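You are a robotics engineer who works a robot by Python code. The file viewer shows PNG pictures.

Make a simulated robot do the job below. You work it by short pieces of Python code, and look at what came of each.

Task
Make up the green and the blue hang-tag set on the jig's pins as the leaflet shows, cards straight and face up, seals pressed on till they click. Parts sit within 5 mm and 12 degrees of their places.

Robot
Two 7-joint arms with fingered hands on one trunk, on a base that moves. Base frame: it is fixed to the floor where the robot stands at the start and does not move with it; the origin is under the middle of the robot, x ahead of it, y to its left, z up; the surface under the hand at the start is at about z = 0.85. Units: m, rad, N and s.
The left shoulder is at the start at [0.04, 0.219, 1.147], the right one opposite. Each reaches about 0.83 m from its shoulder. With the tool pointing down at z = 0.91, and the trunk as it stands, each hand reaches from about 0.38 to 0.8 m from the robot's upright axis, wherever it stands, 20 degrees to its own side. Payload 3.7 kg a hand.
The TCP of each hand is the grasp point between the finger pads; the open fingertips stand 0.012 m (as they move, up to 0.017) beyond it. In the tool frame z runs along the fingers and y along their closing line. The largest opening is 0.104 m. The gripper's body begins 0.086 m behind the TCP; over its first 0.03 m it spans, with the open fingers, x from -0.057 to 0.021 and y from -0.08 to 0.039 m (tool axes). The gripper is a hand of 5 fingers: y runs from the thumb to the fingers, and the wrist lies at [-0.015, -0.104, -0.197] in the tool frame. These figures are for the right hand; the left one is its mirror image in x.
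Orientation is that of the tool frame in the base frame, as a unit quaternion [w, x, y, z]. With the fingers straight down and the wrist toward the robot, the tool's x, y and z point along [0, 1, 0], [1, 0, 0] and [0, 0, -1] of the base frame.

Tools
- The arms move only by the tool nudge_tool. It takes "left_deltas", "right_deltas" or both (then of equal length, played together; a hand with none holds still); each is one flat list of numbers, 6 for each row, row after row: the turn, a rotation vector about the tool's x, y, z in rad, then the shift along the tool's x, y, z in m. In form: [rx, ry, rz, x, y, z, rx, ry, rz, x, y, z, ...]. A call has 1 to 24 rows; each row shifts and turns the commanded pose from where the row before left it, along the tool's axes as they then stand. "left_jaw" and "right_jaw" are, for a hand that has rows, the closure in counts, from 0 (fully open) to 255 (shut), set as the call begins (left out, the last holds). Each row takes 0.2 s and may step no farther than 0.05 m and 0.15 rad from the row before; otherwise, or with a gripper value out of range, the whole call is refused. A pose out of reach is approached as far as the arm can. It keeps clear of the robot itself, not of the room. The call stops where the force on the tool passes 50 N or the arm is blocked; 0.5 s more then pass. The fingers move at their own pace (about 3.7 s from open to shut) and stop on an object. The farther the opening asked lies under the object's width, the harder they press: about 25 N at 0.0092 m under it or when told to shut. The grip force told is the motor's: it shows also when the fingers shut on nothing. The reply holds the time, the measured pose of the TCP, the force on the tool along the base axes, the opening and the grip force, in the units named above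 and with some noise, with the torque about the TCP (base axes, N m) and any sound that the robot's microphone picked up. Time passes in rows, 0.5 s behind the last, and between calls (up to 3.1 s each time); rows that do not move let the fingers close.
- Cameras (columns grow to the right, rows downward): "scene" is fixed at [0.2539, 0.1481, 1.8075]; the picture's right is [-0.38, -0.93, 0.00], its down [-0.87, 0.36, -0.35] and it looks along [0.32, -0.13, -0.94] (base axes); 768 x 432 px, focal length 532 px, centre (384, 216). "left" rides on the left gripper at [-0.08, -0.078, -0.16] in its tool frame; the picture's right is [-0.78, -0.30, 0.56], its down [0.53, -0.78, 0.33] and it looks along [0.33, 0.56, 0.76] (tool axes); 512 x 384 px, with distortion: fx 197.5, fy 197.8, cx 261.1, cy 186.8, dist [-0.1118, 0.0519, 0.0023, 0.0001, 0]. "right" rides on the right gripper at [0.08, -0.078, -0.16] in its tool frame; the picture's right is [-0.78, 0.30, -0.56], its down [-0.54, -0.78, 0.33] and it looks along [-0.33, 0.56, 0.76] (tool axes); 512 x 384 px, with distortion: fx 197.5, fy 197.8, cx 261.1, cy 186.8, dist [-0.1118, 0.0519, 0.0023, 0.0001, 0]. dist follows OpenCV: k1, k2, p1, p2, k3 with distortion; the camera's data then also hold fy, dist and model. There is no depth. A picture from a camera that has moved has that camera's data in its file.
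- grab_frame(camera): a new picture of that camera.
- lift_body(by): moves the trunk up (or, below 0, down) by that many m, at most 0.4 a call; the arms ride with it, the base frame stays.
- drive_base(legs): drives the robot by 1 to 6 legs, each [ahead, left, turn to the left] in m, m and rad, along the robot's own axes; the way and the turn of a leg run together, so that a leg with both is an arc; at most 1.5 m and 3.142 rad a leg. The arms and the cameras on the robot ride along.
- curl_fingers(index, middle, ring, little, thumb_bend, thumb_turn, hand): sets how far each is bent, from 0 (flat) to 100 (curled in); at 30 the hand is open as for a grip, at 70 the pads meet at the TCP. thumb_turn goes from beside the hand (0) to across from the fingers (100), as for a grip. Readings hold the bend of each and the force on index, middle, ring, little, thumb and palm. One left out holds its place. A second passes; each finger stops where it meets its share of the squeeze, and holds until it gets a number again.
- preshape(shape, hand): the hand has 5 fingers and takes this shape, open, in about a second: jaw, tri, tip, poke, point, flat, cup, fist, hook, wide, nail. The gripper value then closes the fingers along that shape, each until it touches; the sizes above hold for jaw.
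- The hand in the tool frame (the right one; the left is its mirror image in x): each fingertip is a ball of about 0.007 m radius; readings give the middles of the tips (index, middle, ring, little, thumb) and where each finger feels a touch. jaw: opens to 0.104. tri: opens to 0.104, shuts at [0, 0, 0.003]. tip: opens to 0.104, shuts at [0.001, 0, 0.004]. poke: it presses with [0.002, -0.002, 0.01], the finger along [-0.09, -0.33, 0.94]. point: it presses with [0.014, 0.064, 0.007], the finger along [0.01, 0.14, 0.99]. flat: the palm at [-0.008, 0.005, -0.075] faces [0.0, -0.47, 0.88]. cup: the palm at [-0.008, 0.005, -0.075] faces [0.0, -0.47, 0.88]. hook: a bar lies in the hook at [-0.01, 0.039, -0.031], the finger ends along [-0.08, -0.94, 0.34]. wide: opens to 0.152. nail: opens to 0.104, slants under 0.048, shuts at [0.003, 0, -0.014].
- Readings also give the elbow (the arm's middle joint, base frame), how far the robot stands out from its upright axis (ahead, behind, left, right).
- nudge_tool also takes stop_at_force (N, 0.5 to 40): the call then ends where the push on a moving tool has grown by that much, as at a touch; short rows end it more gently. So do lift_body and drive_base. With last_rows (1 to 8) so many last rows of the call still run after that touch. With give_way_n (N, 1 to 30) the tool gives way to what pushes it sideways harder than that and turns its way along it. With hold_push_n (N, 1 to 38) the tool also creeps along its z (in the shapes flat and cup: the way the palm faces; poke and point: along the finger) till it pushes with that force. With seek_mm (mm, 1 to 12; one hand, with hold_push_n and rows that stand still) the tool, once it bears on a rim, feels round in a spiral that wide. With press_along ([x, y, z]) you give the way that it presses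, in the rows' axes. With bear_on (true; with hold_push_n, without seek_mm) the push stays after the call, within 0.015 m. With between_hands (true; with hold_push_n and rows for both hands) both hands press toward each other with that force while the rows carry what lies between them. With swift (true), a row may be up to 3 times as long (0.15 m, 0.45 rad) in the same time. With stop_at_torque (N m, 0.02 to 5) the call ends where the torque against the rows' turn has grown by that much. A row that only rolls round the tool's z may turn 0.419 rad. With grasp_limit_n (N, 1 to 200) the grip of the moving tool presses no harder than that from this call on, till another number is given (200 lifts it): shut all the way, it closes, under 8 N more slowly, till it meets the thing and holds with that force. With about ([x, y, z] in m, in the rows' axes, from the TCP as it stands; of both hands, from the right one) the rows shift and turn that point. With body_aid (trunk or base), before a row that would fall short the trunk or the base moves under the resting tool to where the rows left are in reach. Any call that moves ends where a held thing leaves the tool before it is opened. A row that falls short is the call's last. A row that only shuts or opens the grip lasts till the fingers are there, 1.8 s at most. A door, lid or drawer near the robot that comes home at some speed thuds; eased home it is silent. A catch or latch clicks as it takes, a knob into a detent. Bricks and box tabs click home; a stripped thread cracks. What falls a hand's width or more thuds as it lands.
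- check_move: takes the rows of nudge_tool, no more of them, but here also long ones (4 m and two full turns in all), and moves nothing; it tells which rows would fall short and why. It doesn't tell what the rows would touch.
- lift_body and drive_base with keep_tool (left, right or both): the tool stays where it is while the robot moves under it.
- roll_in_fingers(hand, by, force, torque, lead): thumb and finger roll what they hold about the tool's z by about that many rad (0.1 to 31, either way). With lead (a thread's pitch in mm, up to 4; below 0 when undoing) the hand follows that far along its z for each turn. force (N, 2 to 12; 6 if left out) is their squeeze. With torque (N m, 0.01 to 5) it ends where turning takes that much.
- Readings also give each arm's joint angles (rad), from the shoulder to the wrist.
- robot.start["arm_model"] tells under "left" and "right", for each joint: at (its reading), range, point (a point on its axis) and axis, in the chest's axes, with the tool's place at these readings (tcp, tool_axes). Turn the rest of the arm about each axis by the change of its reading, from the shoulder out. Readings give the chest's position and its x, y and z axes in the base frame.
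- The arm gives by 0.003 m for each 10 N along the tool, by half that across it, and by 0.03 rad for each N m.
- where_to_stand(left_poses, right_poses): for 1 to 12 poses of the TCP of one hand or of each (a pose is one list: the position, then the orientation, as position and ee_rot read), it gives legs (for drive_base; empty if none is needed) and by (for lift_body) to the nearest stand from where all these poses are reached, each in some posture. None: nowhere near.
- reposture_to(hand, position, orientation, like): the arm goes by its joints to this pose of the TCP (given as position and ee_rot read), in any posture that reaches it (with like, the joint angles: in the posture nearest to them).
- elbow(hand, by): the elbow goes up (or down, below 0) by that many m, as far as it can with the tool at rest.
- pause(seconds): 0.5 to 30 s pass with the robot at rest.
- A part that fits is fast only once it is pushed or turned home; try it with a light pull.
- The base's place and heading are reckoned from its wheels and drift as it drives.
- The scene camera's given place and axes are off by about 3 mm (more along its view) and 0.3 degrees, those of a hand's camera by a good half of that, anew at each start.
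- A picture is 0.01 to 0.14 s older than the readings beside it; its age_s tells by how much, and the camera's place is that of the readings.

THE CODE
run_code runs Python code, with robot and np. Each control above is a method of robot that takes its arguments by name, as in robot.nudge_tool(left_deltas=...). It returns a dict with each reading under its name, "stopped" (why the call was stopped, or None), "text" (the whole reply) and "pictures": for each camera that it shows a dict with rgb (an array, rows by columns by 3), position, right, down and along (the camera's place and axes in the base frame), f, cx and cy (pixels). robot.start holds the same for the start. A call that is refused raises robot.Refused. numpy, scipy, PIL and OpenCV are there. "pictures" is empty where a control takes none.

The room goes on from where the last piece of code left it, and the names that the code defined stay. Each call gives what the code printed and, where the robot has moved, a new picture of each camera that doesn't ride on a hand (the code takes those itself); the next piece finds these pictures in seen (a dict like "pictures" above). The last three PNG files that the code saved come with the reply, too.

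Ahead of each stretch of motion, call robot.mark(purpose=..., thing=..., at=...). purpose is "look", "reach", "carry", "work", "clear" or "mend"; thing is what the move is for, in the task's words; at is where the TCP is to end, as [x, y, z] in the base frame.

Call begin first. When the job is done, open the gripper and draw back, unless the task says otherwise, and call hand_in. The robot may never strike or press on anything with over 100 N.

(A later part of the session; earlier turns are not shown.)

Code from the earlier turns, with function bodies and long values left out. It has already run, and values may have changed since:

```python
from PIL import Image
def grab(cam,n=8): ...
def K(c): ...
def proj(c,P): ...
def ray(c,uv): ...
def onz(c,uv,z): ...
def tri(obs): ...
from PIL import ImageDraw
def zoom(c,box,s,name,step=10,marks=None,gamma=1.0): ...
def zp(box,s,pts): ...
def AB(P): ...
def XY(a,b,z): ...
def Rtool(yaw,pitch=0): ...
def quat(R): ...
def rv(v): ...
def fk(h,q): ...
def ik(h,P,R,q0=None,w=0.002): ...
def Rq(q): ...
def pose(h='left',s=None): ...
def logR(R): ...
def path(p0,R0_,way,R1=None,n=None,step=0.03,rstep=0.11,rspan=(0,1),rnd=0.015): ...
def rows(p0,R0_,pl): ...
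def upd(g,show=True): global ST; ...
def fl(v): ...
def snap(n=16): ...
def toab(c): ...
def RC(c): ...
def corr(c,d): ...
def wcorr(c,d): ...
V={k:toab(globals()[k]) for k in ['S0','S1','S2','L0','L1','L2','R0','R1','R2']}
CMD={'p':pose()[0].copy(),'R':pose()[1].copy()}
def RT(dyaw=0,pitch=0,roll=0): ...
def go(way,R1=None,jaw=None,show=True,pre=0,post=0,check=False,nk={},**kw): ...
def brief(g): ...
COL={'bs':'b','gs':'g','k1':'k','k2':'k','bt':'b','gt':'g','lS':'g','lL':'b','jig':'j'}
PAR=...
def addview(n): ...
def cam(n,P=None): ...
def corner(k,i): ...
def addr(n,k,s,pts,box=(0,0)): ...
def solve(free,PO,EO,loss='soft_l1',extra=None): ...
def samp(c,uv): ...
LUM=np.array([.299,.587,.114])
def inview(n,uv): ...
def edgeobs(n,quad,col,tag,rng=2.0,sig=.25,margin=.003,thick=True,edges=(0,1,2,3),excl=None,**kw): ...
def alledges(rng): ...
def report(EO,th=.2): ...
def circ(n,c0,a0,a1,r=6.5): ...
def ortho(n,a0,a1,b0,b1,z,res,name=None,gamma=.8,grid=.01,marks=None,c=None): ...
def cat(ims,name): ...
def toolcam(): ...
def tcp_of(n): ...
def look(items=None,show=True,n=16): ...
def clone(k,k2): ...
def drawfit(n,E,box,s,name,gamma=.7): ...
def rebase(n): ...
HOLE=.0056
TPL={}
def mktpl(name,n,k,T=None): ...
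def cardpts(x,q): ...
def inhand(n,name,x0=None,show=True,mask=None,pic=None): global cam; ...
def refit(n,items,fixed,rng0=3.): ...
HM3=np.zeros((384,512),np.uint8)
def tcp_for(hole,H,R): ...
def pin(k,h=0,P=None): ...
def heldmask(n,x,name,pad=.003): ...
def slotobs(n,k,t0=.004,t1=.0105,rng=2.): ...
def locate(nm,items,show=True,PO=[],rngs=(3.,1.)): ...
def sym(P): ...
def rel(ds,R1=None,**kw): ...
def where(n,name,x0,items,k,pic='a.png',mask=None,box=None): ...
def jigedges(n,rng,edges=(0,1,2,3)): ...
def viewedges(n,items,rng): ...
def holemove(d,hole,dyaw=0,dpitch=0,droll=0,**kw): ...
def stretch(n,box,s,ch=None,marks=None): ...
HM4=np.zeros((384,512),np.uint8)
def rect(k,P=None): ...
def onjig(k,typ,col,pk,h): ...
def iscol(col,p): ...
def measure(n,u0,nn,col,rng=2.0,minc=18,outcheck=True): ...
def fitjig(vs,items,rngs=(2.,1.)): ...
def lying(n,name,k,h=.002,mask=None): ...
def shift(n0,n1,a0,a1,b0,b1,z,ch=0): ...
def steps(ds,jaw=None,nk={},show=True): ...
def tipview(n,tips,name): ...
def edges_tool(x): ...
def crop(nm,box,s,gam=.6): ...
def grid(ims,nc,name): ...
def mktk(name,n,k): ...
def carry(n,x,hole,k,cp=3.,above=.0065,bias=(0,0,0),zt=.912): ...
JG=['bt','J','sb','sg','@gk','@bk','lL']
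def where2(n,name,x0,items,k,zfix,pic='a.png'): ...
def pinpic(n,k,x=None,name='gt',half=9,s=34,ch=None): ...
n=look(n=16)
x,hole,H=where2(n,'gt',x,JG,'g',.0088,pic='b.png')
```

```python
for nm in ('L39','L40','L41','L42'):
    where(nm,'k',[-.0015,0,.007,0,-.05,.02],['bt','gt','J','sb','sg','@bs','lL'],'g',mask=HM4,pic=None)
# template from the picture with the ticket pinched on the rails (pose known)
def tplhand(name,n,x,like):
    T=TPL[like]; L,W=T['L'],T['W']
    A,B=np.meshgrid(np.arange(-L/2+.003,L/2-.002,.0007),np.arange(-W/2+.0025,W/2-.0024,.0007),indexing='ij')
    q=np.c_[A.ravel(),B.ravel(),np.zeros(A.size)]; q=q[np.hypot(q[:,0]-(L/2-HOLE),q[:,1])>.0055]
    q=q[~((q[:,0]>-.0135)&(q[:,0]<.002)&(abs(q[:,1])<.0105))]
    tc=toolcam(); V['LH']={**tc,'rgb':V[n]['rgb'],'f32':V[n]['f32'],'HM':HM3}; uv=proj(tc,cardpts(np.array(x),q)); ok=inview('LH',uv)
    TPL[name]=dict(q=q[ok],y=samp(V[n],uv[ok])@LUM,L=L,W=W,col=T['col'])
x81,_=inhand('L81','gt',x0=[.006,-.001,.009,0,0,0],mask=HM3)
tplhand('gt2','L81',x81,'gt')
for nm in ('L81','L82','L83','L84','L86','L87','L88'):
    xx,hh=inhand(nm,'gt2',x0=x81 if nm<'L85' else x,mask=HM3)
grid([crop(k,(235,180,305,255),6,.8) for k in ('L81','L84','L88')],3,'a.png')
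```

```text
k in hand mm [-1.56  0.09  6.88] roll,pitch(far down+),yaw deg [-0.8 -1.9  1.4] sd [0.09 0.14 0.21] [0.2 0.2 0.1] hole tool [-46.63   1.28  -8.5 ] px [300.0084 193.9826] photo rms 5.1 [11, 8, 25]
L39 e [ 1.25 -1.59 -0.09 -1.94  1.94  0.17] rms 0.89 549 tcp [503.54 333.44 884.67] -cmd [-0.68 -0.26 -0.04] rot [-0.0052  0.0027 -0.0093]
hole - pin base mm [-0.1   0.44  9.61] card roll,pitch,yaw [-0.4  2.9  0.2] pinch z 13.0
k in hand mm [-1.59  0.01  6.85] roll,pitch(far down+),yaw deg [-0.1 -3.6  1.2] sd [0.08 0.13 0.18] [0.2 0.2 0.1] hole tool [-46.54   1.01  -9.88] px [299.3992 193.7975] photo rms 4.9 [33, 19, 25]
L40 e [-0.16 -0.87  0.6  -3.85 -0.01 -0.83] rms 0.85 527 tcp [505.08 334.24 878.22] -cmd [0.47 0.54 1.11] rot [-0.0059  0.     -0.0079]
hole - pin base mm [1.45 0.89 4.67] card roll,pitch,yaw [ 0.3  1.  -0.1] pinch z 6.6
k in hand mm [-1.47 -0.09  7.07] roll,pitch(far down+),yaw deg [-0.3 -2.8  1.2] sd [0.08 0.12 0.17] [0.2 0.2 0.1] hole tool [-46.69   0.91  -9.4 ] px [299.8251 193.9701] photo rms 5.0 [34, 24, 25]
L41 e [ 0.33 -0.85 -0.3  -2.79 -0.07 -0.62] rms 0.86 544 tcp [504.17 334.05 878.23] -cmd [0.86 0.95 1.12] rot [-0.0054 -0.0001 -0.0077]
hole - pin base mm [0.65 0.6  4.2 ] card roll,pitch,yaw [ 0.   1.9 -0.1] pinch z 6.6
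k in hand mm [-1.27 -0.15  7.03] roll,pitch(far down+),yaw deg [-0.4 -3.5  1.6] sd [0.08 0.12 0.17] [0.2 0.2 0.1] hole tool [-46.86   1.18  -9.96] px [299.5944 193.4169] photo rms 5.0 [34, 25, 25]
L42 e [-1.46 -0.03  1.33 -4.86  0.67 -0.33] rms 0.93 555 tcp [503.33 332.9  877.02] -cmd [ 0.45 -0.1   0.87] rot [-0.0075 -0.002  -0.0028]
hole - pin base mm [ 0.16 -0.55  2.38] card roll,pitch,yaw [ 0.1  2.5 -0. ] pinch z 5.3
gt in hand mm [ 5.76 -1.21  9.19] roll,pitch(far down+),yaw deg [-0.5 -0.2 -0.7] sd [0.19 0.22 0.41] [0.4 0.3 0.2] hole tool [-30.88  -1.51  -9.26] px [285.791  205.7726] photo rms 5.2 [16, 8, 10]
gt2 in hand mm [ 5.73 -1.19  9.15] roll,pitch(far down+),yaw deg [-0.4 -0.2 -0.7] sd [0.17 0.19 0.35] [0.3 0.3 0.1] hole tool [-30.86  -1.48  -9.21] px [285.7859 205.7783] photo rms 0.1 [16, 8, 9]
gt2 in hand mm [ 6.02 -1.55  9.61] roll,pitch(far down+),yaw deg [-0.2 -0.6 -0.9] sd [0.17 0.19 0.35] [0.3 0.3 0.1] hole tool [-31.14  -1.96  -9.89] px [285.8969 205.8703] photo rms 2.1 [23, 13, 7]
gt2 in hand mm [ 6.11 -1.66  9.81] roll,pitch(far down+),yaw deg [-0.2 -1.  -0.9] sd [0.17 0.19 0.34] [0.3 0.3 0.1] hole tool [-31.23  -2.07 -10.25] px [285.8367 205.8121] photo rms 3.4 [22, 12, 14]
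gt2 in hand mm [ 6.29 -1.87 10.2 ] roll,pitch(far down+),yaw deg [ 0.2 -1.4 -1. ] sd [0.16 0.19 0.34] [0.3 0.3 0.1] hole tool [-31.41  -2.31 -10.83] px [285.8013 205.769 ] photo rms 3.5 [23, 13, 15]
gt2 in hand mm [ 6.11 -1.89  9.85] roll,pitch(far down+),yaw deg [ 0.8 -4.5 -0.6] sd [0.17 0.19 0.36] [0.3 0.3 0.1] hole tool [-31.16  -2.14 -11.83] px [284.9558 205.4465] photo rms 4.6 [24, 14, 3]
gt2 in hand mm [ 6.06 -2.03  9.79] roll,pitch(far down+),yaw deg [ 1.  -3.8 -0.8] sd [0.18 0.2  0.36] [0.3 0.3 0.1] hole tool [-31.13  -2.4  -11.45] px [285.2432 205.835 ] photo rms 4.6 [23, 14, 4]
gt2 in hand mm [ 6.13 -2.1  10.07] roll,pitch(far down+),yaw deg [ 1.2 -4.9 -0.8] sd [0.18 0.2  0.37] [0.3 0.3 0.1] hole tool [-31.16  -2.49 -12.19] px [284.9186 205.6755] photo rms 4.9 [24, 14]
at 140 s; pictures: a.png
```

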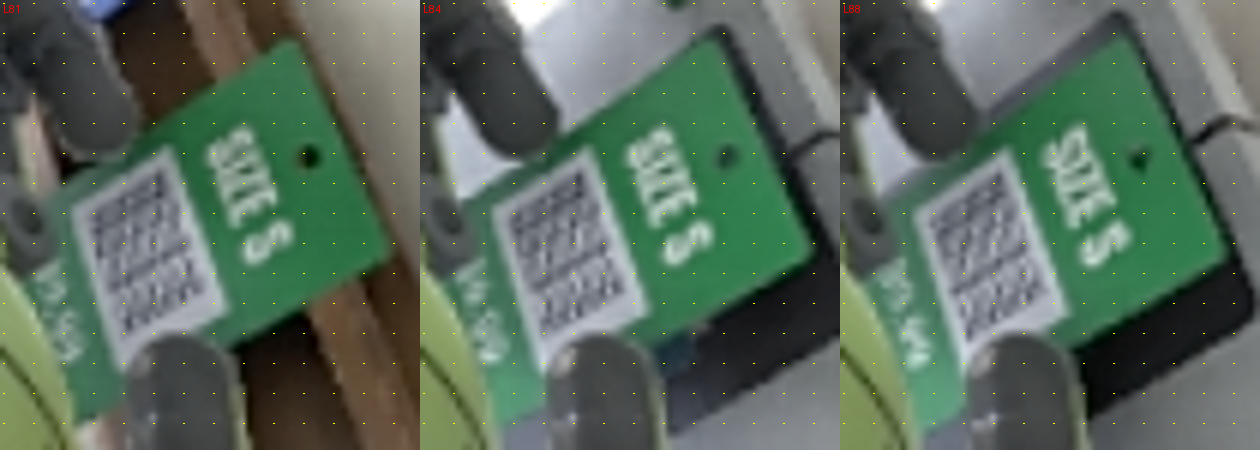

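```python
g=steps([[.0004,0,0],[.0003,0,0]])
n=look(n=16); x,hole,H=where2(n,'gt',x,JG,'g',.0086,pic='b.png')
cat([pinpic('L88','g',None),pinpic(n,'g',x)],'a.png')
```

```text
t 140.8 stopped None ab [0.5184 0.3364 0.8773] err mm [2.  2.8 1.7] rot [0.0012 0.0063 0.0031]
  F [-0.8, 0.2, 0.1] w 0.0311 gf 3.3 ff [11.6, 0.1, 0.0, 0.1, 4.8, 0.1] q [1.792, 0.674, -2.1, 1.866, 1.279, -1.71, 2.375] chest [0.1598, -0.1243, 1.1461]
  tips [[-0.002, 0.0219, -0.014], [0.008, -0.0036, -0.0531], [-0.0009, -0.0235, -0.0151]]
  >> left_touch: [[-0.0002, 0.0179, -0.009], -, -, -, [-0.0013, -0.0197, -0.0087]]
gt in hand mm [ 6.14 -2.08  9.92] roll,pitch(far down+),yaw deg [ 0.8 -5.5 -1.2] sd [0.22 0.24 0.46] [0.3 0.3 0.1] hole tool [-31.15  -2.61 -12.3 ] px [284.8945 205.7696] photo rms 5.9 [10, 14, 9]
L89 e [-2.3  -1.4  -0.34  1.42 -6.07  1.83] rms 0.79 508 tcp [519.87 335.35 878.4 ] -cmd [3.41 1.81 2.77] rot [ 0.006  -0.0003  0.0014]
hole - pin base mm [ 1.57 -0.12  6.85] card roll,pitch,yaw [ 0.5  2.2 -0.6] pinch z 6.7
  corrected hole - pin [1.13 0.34 5.98]
at 141 s; pictures: scene, b.png, a.png
```

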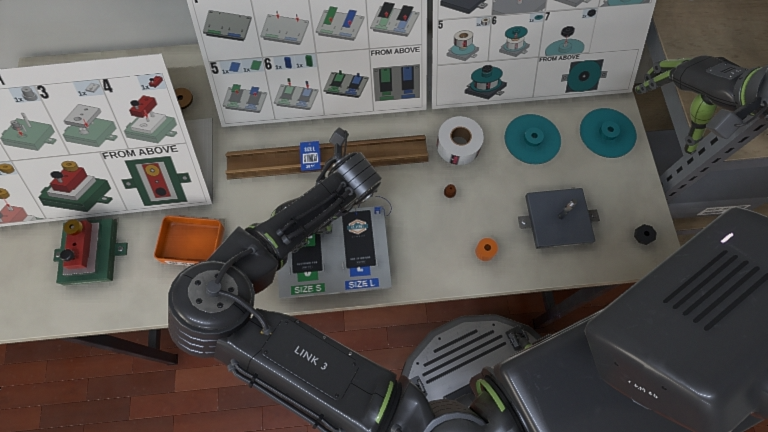

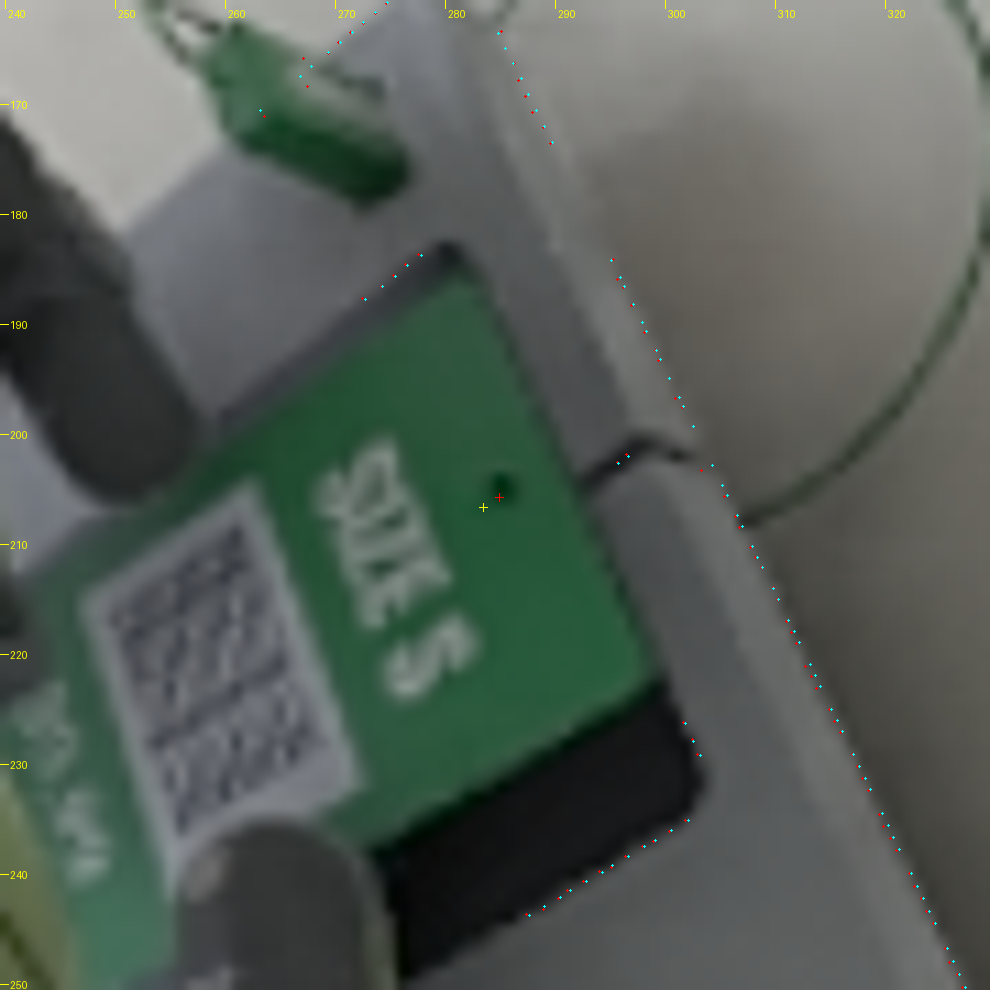

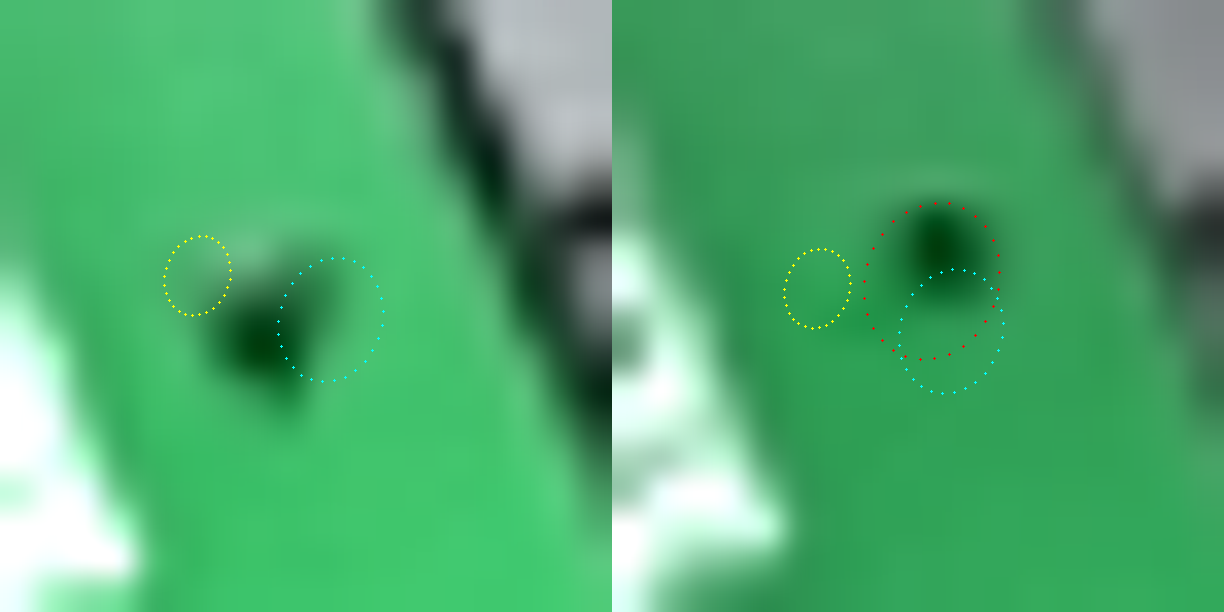

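```python
def atz(n,H,k,h):
    c=cam(n)['position']; z=PAR['zj'][0]+h; P=c+(H-c)*(z-c[2])/(H[2]-c[2]); return P-pin(k)
g=steps([[-.0001,-.0004,0],[-.0001,-.0005,0],[0,-.0004,0]])
n=look(n=16); x,hole,H=where2(n,'gt',x,JG,'g',.0082,pic='b.png')
print('at 4.6',np.round(atz(n,H,'g',.0046)*1e3,2))
cat([pinpic('L89','g',None),pinpic(n,'g',x)],'a.png')
```

```text
t 141.6 stopped None ab [0.519  0.3357 0.8766] err mm [2.8 3.5 1. ] rot [0.0012 0.0063 0.0031]
  F [-0.1, -0.2, 0.7] w 0.0311 gf 2.8 ff [7.5, 0.0, 0.0, 0.0, 5.8, 0.0] q [1.792, 0.672, -2.1, 1.869, 1.281, -1.712, 2.377] chest [0.1601, -0.1243, 1.1461]
  tips [[-0.002, 0.0219, -0.014], [0.008, -0.0036, -0.0531], [-0.0009, -0.0235, -0.0151]]
  >> left_touch: [[0.0003, 0.0177, -0.0093], -, -, -, [-0.004, -0.0202, -0.0081]]
gt in hand mm [ 6.28 -2.21  9.94] roll,pitch(far down+),yaw deg [-0.3 -3.4 -0.6] sd [0.2  0.22 0.43] [0.4 0.3 0.1] hole tool [-31.36  -2.48 -11.45] px [285.499 205.771] photo rms 5.7 [21, 14, 5]
L90 e [-1.74 -1.37 -1.24  1.91 -5.52  1.17] rms 0.78 503 tcp [519.64 334.5  877.95] -cmd [3.38 2.25 2.32] rot [0.0074 0.0007 0.0014]
hole - pin base mm [ 1.44 -0.83  5.49] card roll,pitch,yaw [-0.7  4.2  0.1] pinch z 6.2
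  corrected hole - pin [ 0.74 -0.08  4.09]
at 4.6 [ 1.   -0.36  4.6 ]
at 142 s; pictures: scene, b.png, a.png
```

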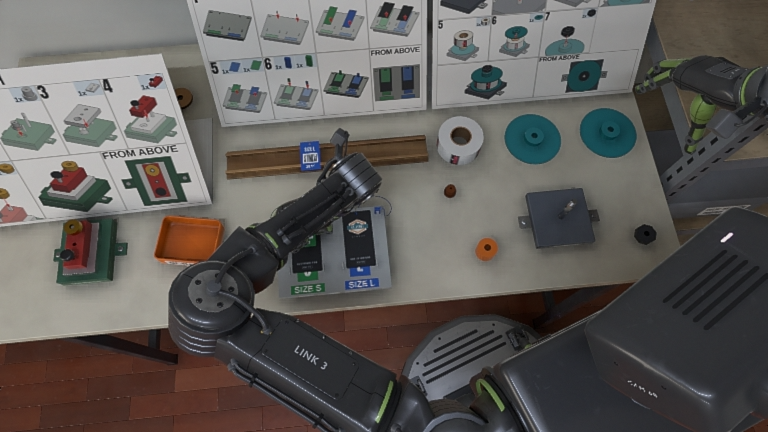

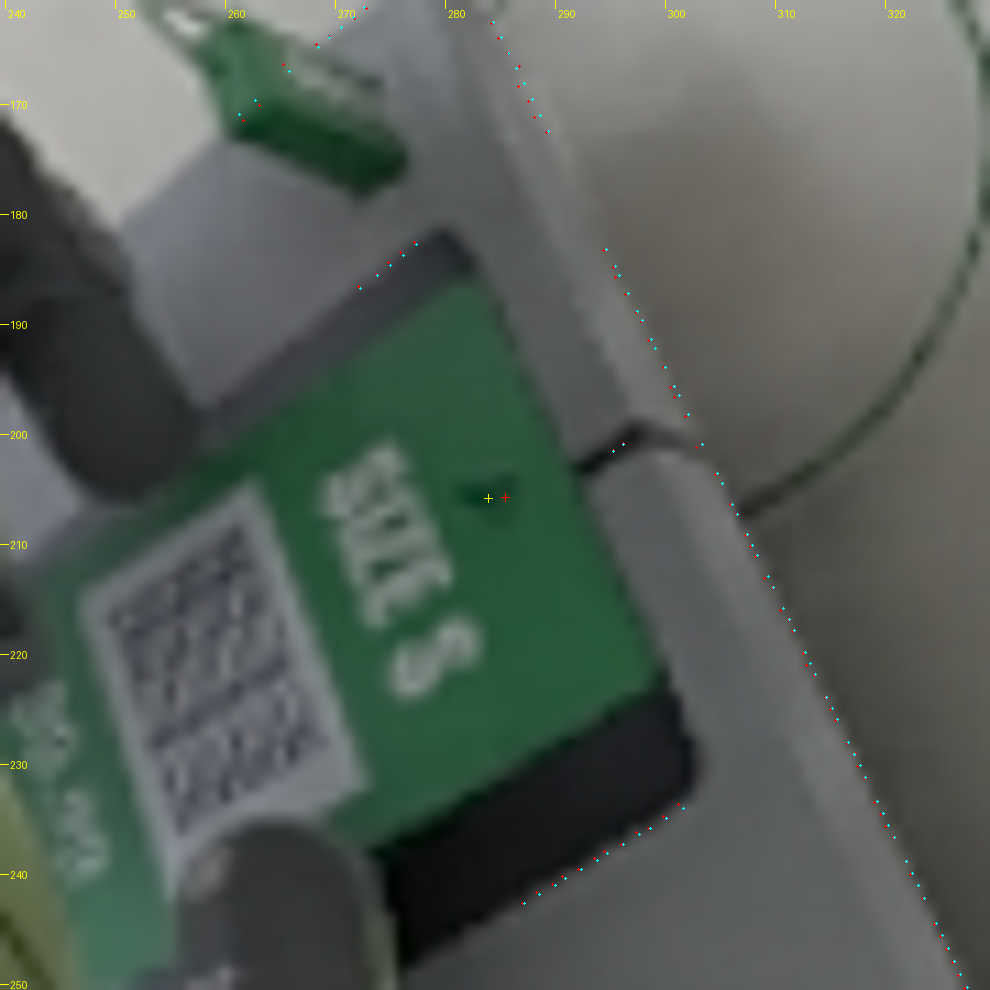

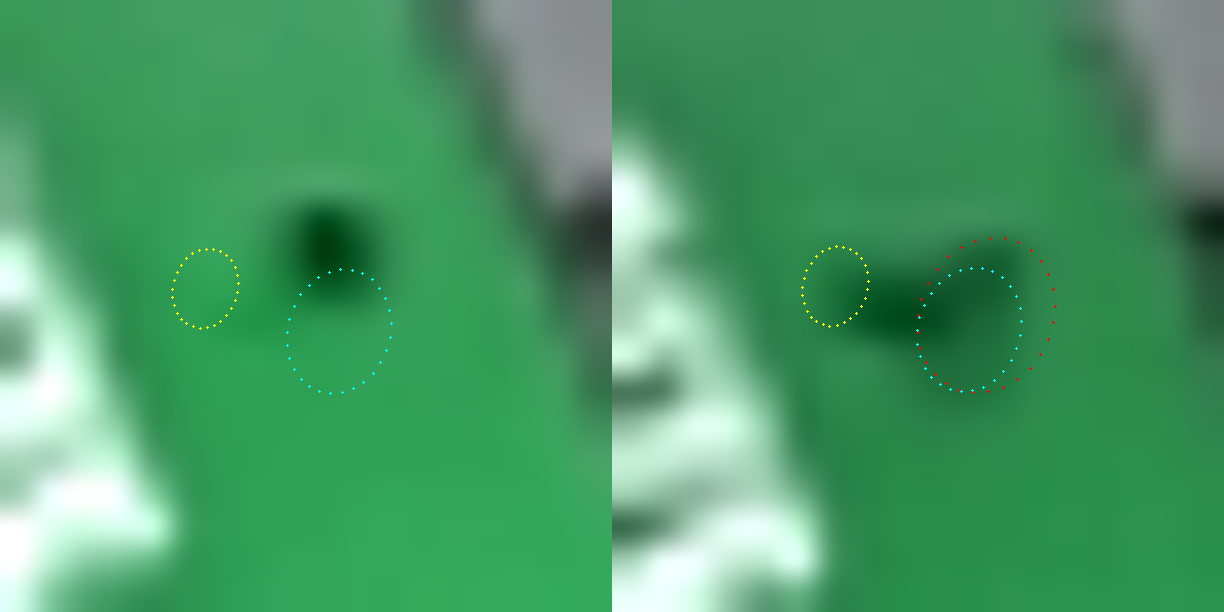

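```python
g=steps([[-.0002,0,-.0004],[-.0001,0,-.0004]],nk=dict(stop_at_force=2.5))
n=look(n=16); x,hole,H=where2(n,'gt',x,JG,'g',.0082,pic='b.png')
cat([pinpic('L90','g',None),pinpic(n,'g',x)],'a.png')
```

```text
t 142.4 stopped None ab [0.518  0.3353 0.877 ] err mm [2.  3.1 2.2] rot [0.0012 0.0063 0.0031]
  F [-0.4, -0.2, 1.0] w 0.0311 gf 2.6 ff [10.1, 0.0, 0.0, 0.1, 4.6, 0.1] q [1.789, 0.672, -2.1, 1.868, 1.279, -1.712, 2.379] chest [0.16, -0.1243, 1.1461]
  tips [[-0.002, 0.0219, -0.014], [0.008, -0.0036, -0.0531], [-0.0009, -0.0235, -0.0151]]
  >> left_touch: [[0.0002, 0.0177, -0.0089], -, -, -, [-0.0023, -0.0208, -0.0073]]
gt in hand mm [ 6.33 -2.26 10.15] roll,pitch(far down+),yaw deg [-0.2 -4.4 -0.8] sd [0.21 0.23 0.44] [0.3 0.3 0.1] hole tool [-31.38  -2.6  -12.08] px [285.226  205.6823] photo rms 5.8 [19, 14, 5]
L91 e [-1.24 -0.63 -0.64  1.63 -6.2   1.6 ] rms 0.77 495 tcp [519.37 334.38 877.11] -cmd [3.41 2.14 2.28] rot [0.0069 0.0003 0.0011]
hole - pin base mm [ 1.27 -1.05  5.29] card roll,pitch,yaw [-0.5  3.2 -0.1] pinch z 5.4
  corrected hole - pin [ 0.51 -0.24  3.75]
at 142 s; pictures: scene, b.png, a.png
```

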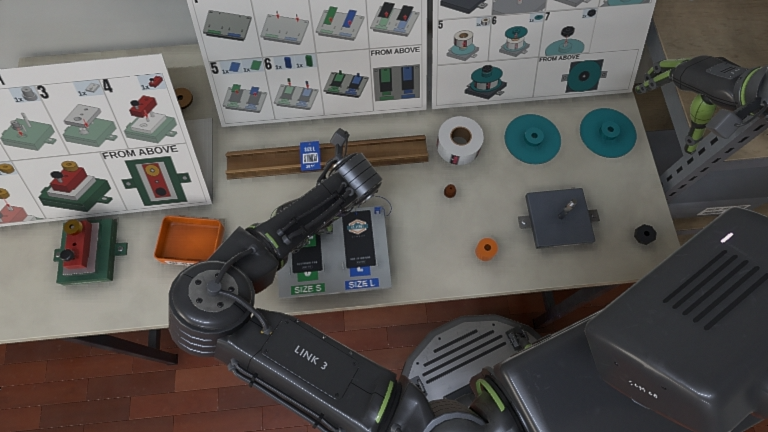

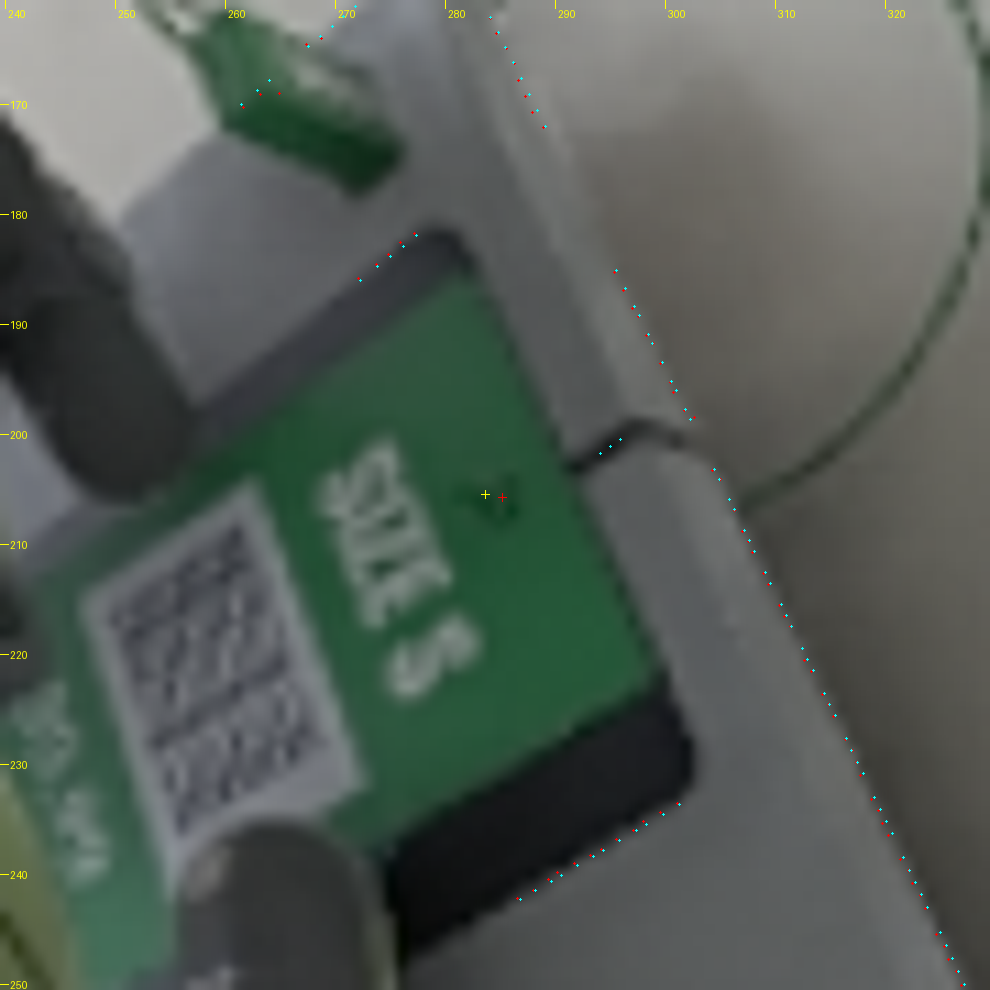

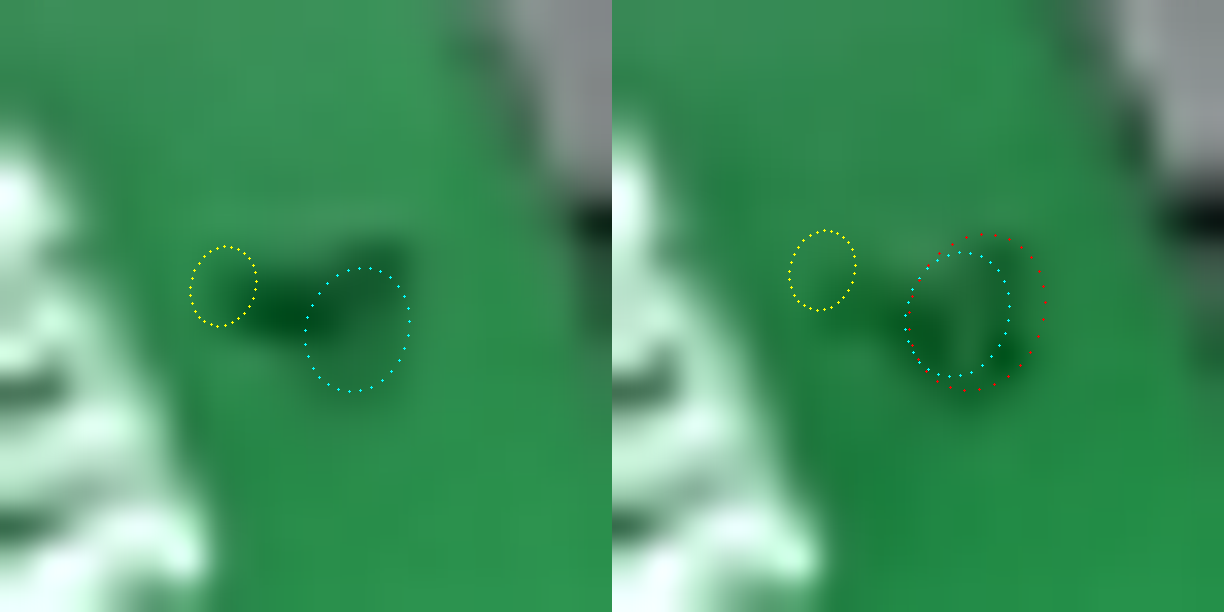

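```python
robot.mark(purpose='clear',thing='green ticket',at=fl(CMD['p']+[0,0,.012]))
g=steps([[0,0,.0004]],jaw=153,nk=dict(grasp_limit_n=200))
n=look(n=24); xx,hh,HH=where(n,'gt',[.006,-.002,.006,0,-.13,0],JG,'g',mask=HM3,pic='b.png')
print(np.round(atz(n,HH,'g',.0024)*1e3,2))
cat([pinpic('L91','g',None),pinpic(n,'g',xx)],'a.png')
```

```text
t 143.7 stopped None ab [0.5181 0.3352 0.8768] err mm [2.2 3.  1.6] rot [0.0012 0.0063 0.0031]
  F [0.5, -0.1, -0.2] w 0.0414 gf 0.1 ff [0.1, 0.0, 0.0, 0.0, 0.1, 0.0] q [1.789, 0.672, -2.1, 1.868, 1.279, -1.712, 2.379] chest [0.16, -0.1242, 1.1461]
  tips [[-0.0006, 0.0276, -0.0143], [0.0081, -0.0045, -0.0477], [-0.0009, -0.0285, -0.0152]]
gt in hand mm [ 6.18 -3.27  7.71] roll,pitch(far down+),yaw deg [-1.5 -7.4  0.8] sd [0.2  0.21 0.42] [0.3 0.2 0.1] hole tool [-31.09  -2.86 -10.94] px [285.6788 206.4505] photo rms 6.7 [21, 15, 15]
L92 e [-1.05 -0.51 -0.73  0.88 -5.75  1.8 ] rms 0.77 493 tcp [519.57 334.26 876.91] -cmd [3.61 2.02 1.68] rot [0.0061 0.0007 0.0014]
hole - pin base mm [ 1.04 -1.47  3.98] card roll,pitch,yaw [-1.7  0.3  1.6] pinch z 5.2
[ 0.26 -0.63  2.4 ]
at 144 s; pictures: scene, b.png, a.png
```

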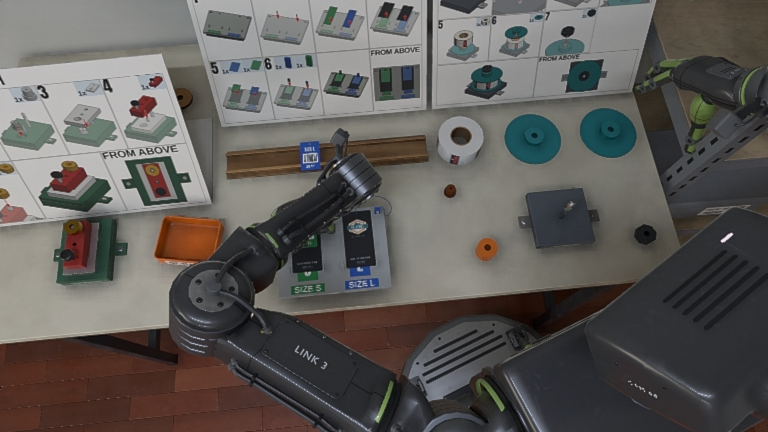

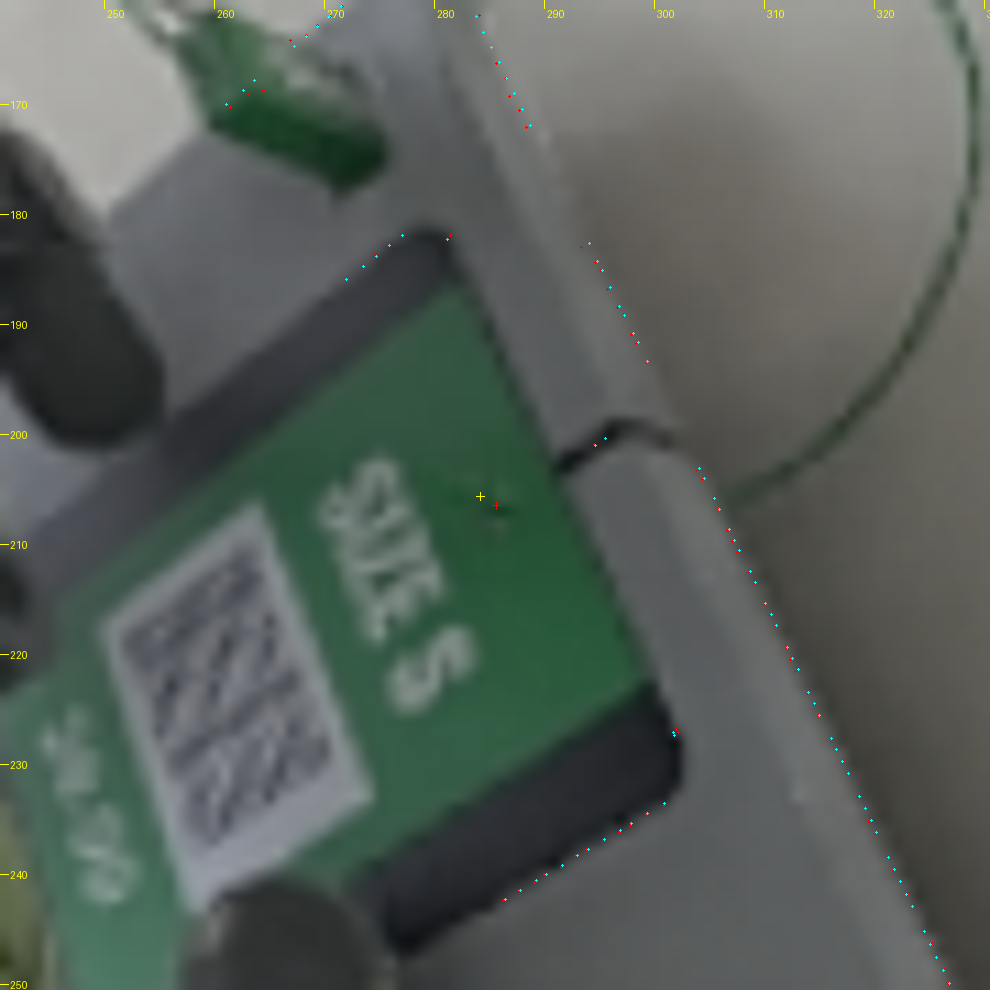

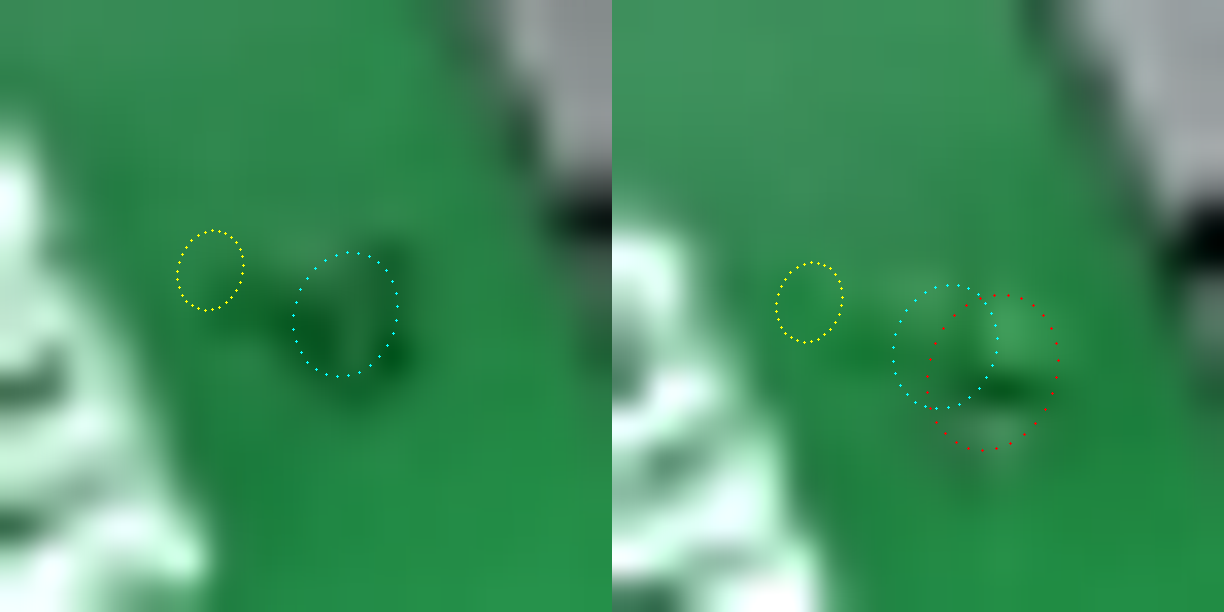

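```python
onjig('@gt','t',COL['gt'],'g',.0024); PAR['@gt'][:3]+=[0,-.0005,.025]
rebase(n)
g=rel([[0,0,.012]],n=2,show=False)
k='bt'; ga=(.6845,PAR[k][1],.855); Rg=RT(PAR[k][2])
robot.mark(purpose='reach',thing='blue ticket',at=fl(XY(*ga)))
p=AB(CMD['p'])[0]
way=[(p[0],p[1],.908),(.655,ga[1]+.002,.902),(ga[0]+.002,ga[1]+.001,.872)]
print(go(way+[ga],Rg,check=True,rnd=.03,step=.028).split('\n')[0])
g=go(way,Rg,rnd=.03,step=.028)
n=look(); V[n]['HM']=HM3; locate(n,['bt','J'])
zoom(V[n],(0,0,512,384),2.5,'a.png',step=50)
drawfit(n,V[n]['EO'],(130,160,330,384),5,'c.png')
```

```text
every row is in reach
t 146.8 stopped None ab [0.6838 0.3162 0.8701] err mm [-2.7 -2.9 -1.9] rot [-0.0053  0.0048  0.0104]
  F [0.3, -0.4, 0.4] w 0.0414 gf 0.0 ff [0.0, 0.0, 0.0, 0.1, 0.1, 0.0] q [1.665, 0.298, -2.025, 1.201, 1.257, -1.557, 2.162] chest [0.1605, -0.124, 1.1459]
  tips [[-0.0006, 0.0276, -0.0143], [0.0082, -0.0042, -0.0481], [-0.0009, -0.0285, -0.0152]]
L93 e [-0.49 -0.02  0.31 -0.07  0.13 -0.12] rms 0.49 101 tcp [684.43 316.13 870.66] -cmd [-2.07 -2.97 -1.34] rot [-0.0043  0.0046  0.0086]
at 147 s; pictures: scene, a.png, c.png
```

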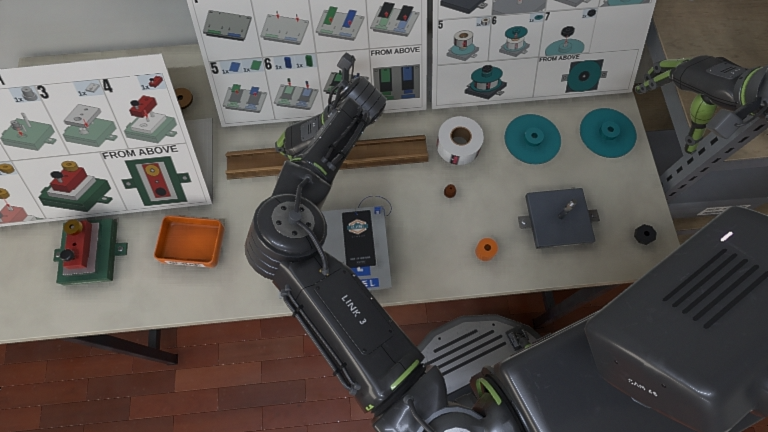

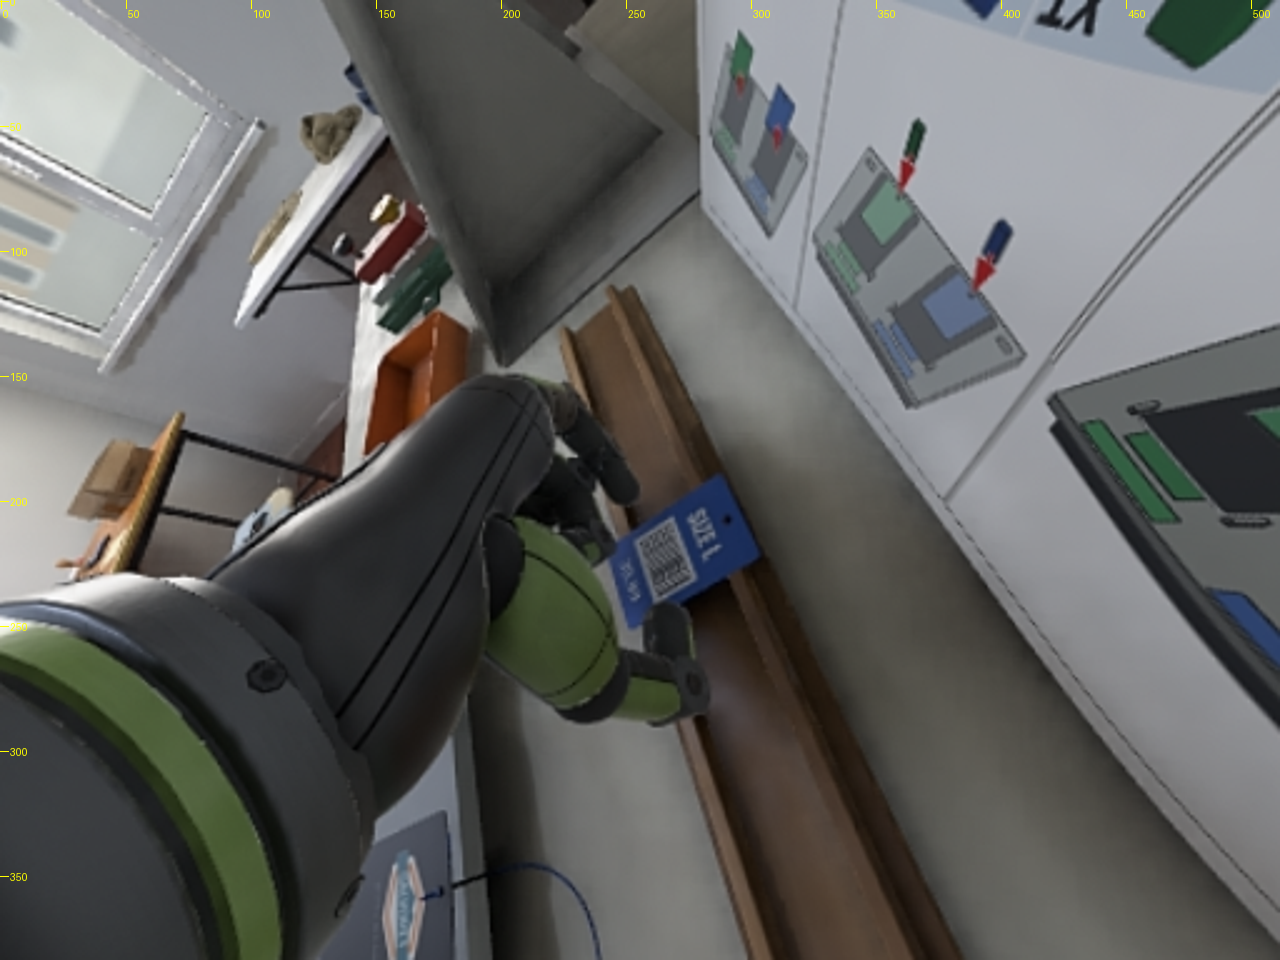

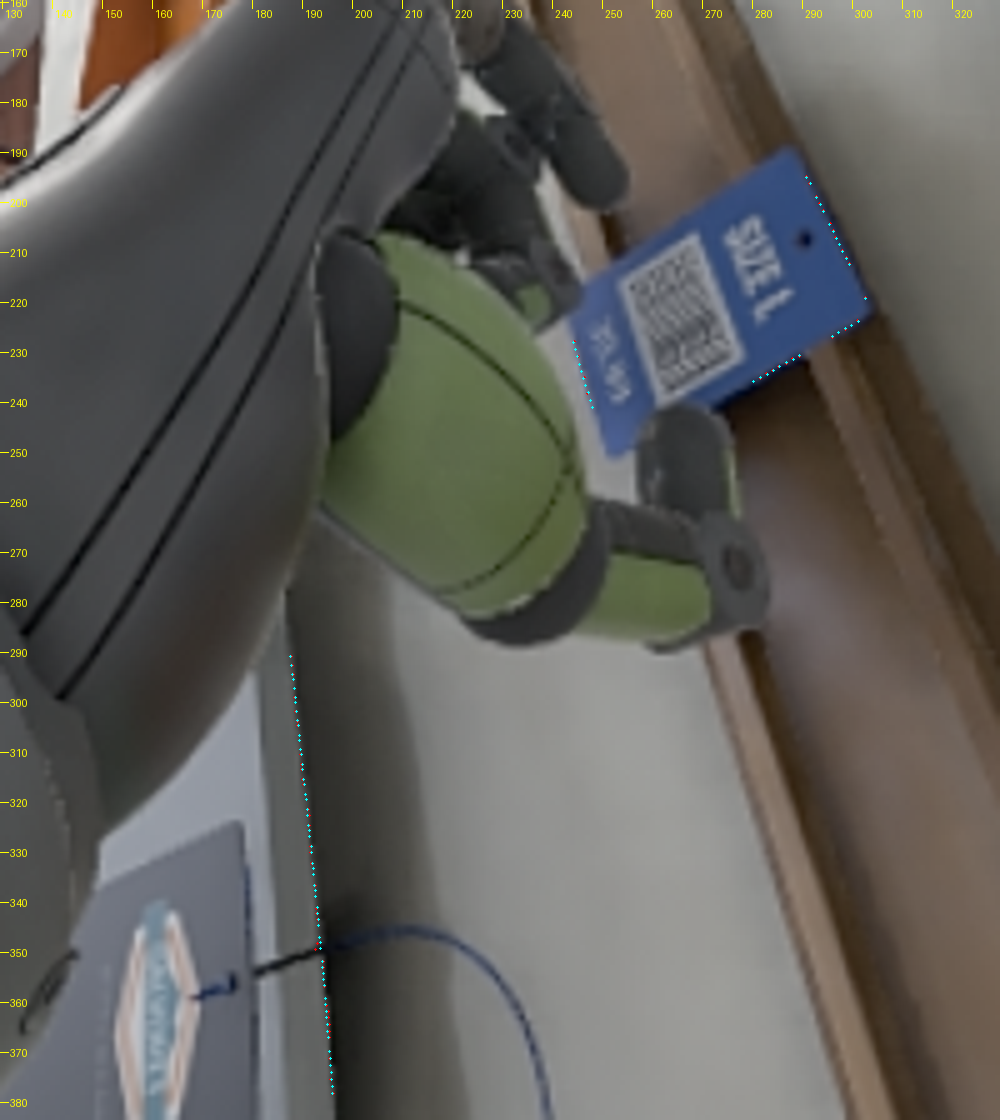

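```python
mktpl('bt',n,'bt')
p,R=tcp_of(n); d=np.array([.684,PAR['bt'][1]+.0002,.8557])-p; print(d)
g=rel([[d[0],d[1],-.006],[0,0,d[2]+.006]],n=4,nk=dict(stop_at_force=3))
n=look(n=8); V[n]['HM']=HM3; locate(n,['bt','J'])
xx,hh=inhand(n,'bt',x0=[.005,0,.009,0,0,0],mask=HM3,pic='a.png')
if not g['stopped'] and abs(xx[1])<.002 and .008<xx[2]<.0115:
    g=rel([[0,0,0]],n=1,post=4,jaw=205,nk=dict(grasp_limit_n=3))
    n=look(None,n=8); V[n]['HM']=HM3; locate(n,['bt','J'])
    x,hole=inhand(n,'bt',x0=[.006,0,.009,0,0,0],mask=HM3,pic='b.png')
```

```text
[-0.0004  0.0022 -0.015 ]
t 148.0 stopped None ab [0.6851 0.3202 0.8562] err mm [-1.  -1.1 -0.8] rot [-0.0053  0.0048  0.0104]
  F [-1.0, -1.6, 0.4] w 0.0414 gf 0.1 ff [0.0, 0.0, 0.0, 0.0, 0.0, 0.0] q [1.635, 0.297, -2.03, 1.18, 1.237, -1.534, 2.162] chest [0.1604, -0.1239, 1.1459]
  tips [[-0.0006, 0.0276, -0.0143], [0.0082, -0.0042, -0.0481], [-0.0009, -0.0285, -0.0152]]
L94 e [-0.17 -0.76  0.35 -1.33  0.04  0.14] rms 0.48 59 tcp [685.14 320.33 856.67] -cmd [-0.93 -0.95 -0.36] rot [-0.0043  0.0029  0.0086]
bt in hand mm [ 3.95 -2.27  8.4 ] roll,pitch(far down+),yaw deg [-0.8 -0.2  0.5] sd [0.19 0.2  0.39] [0.3 0.3 0.1] hole tool [-29.08  -2.06  -8.48] px [284.7479 207.5717] photo rms 5.8 [15, 9, 4]
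at 148 s; pictures: scene, a.png
```

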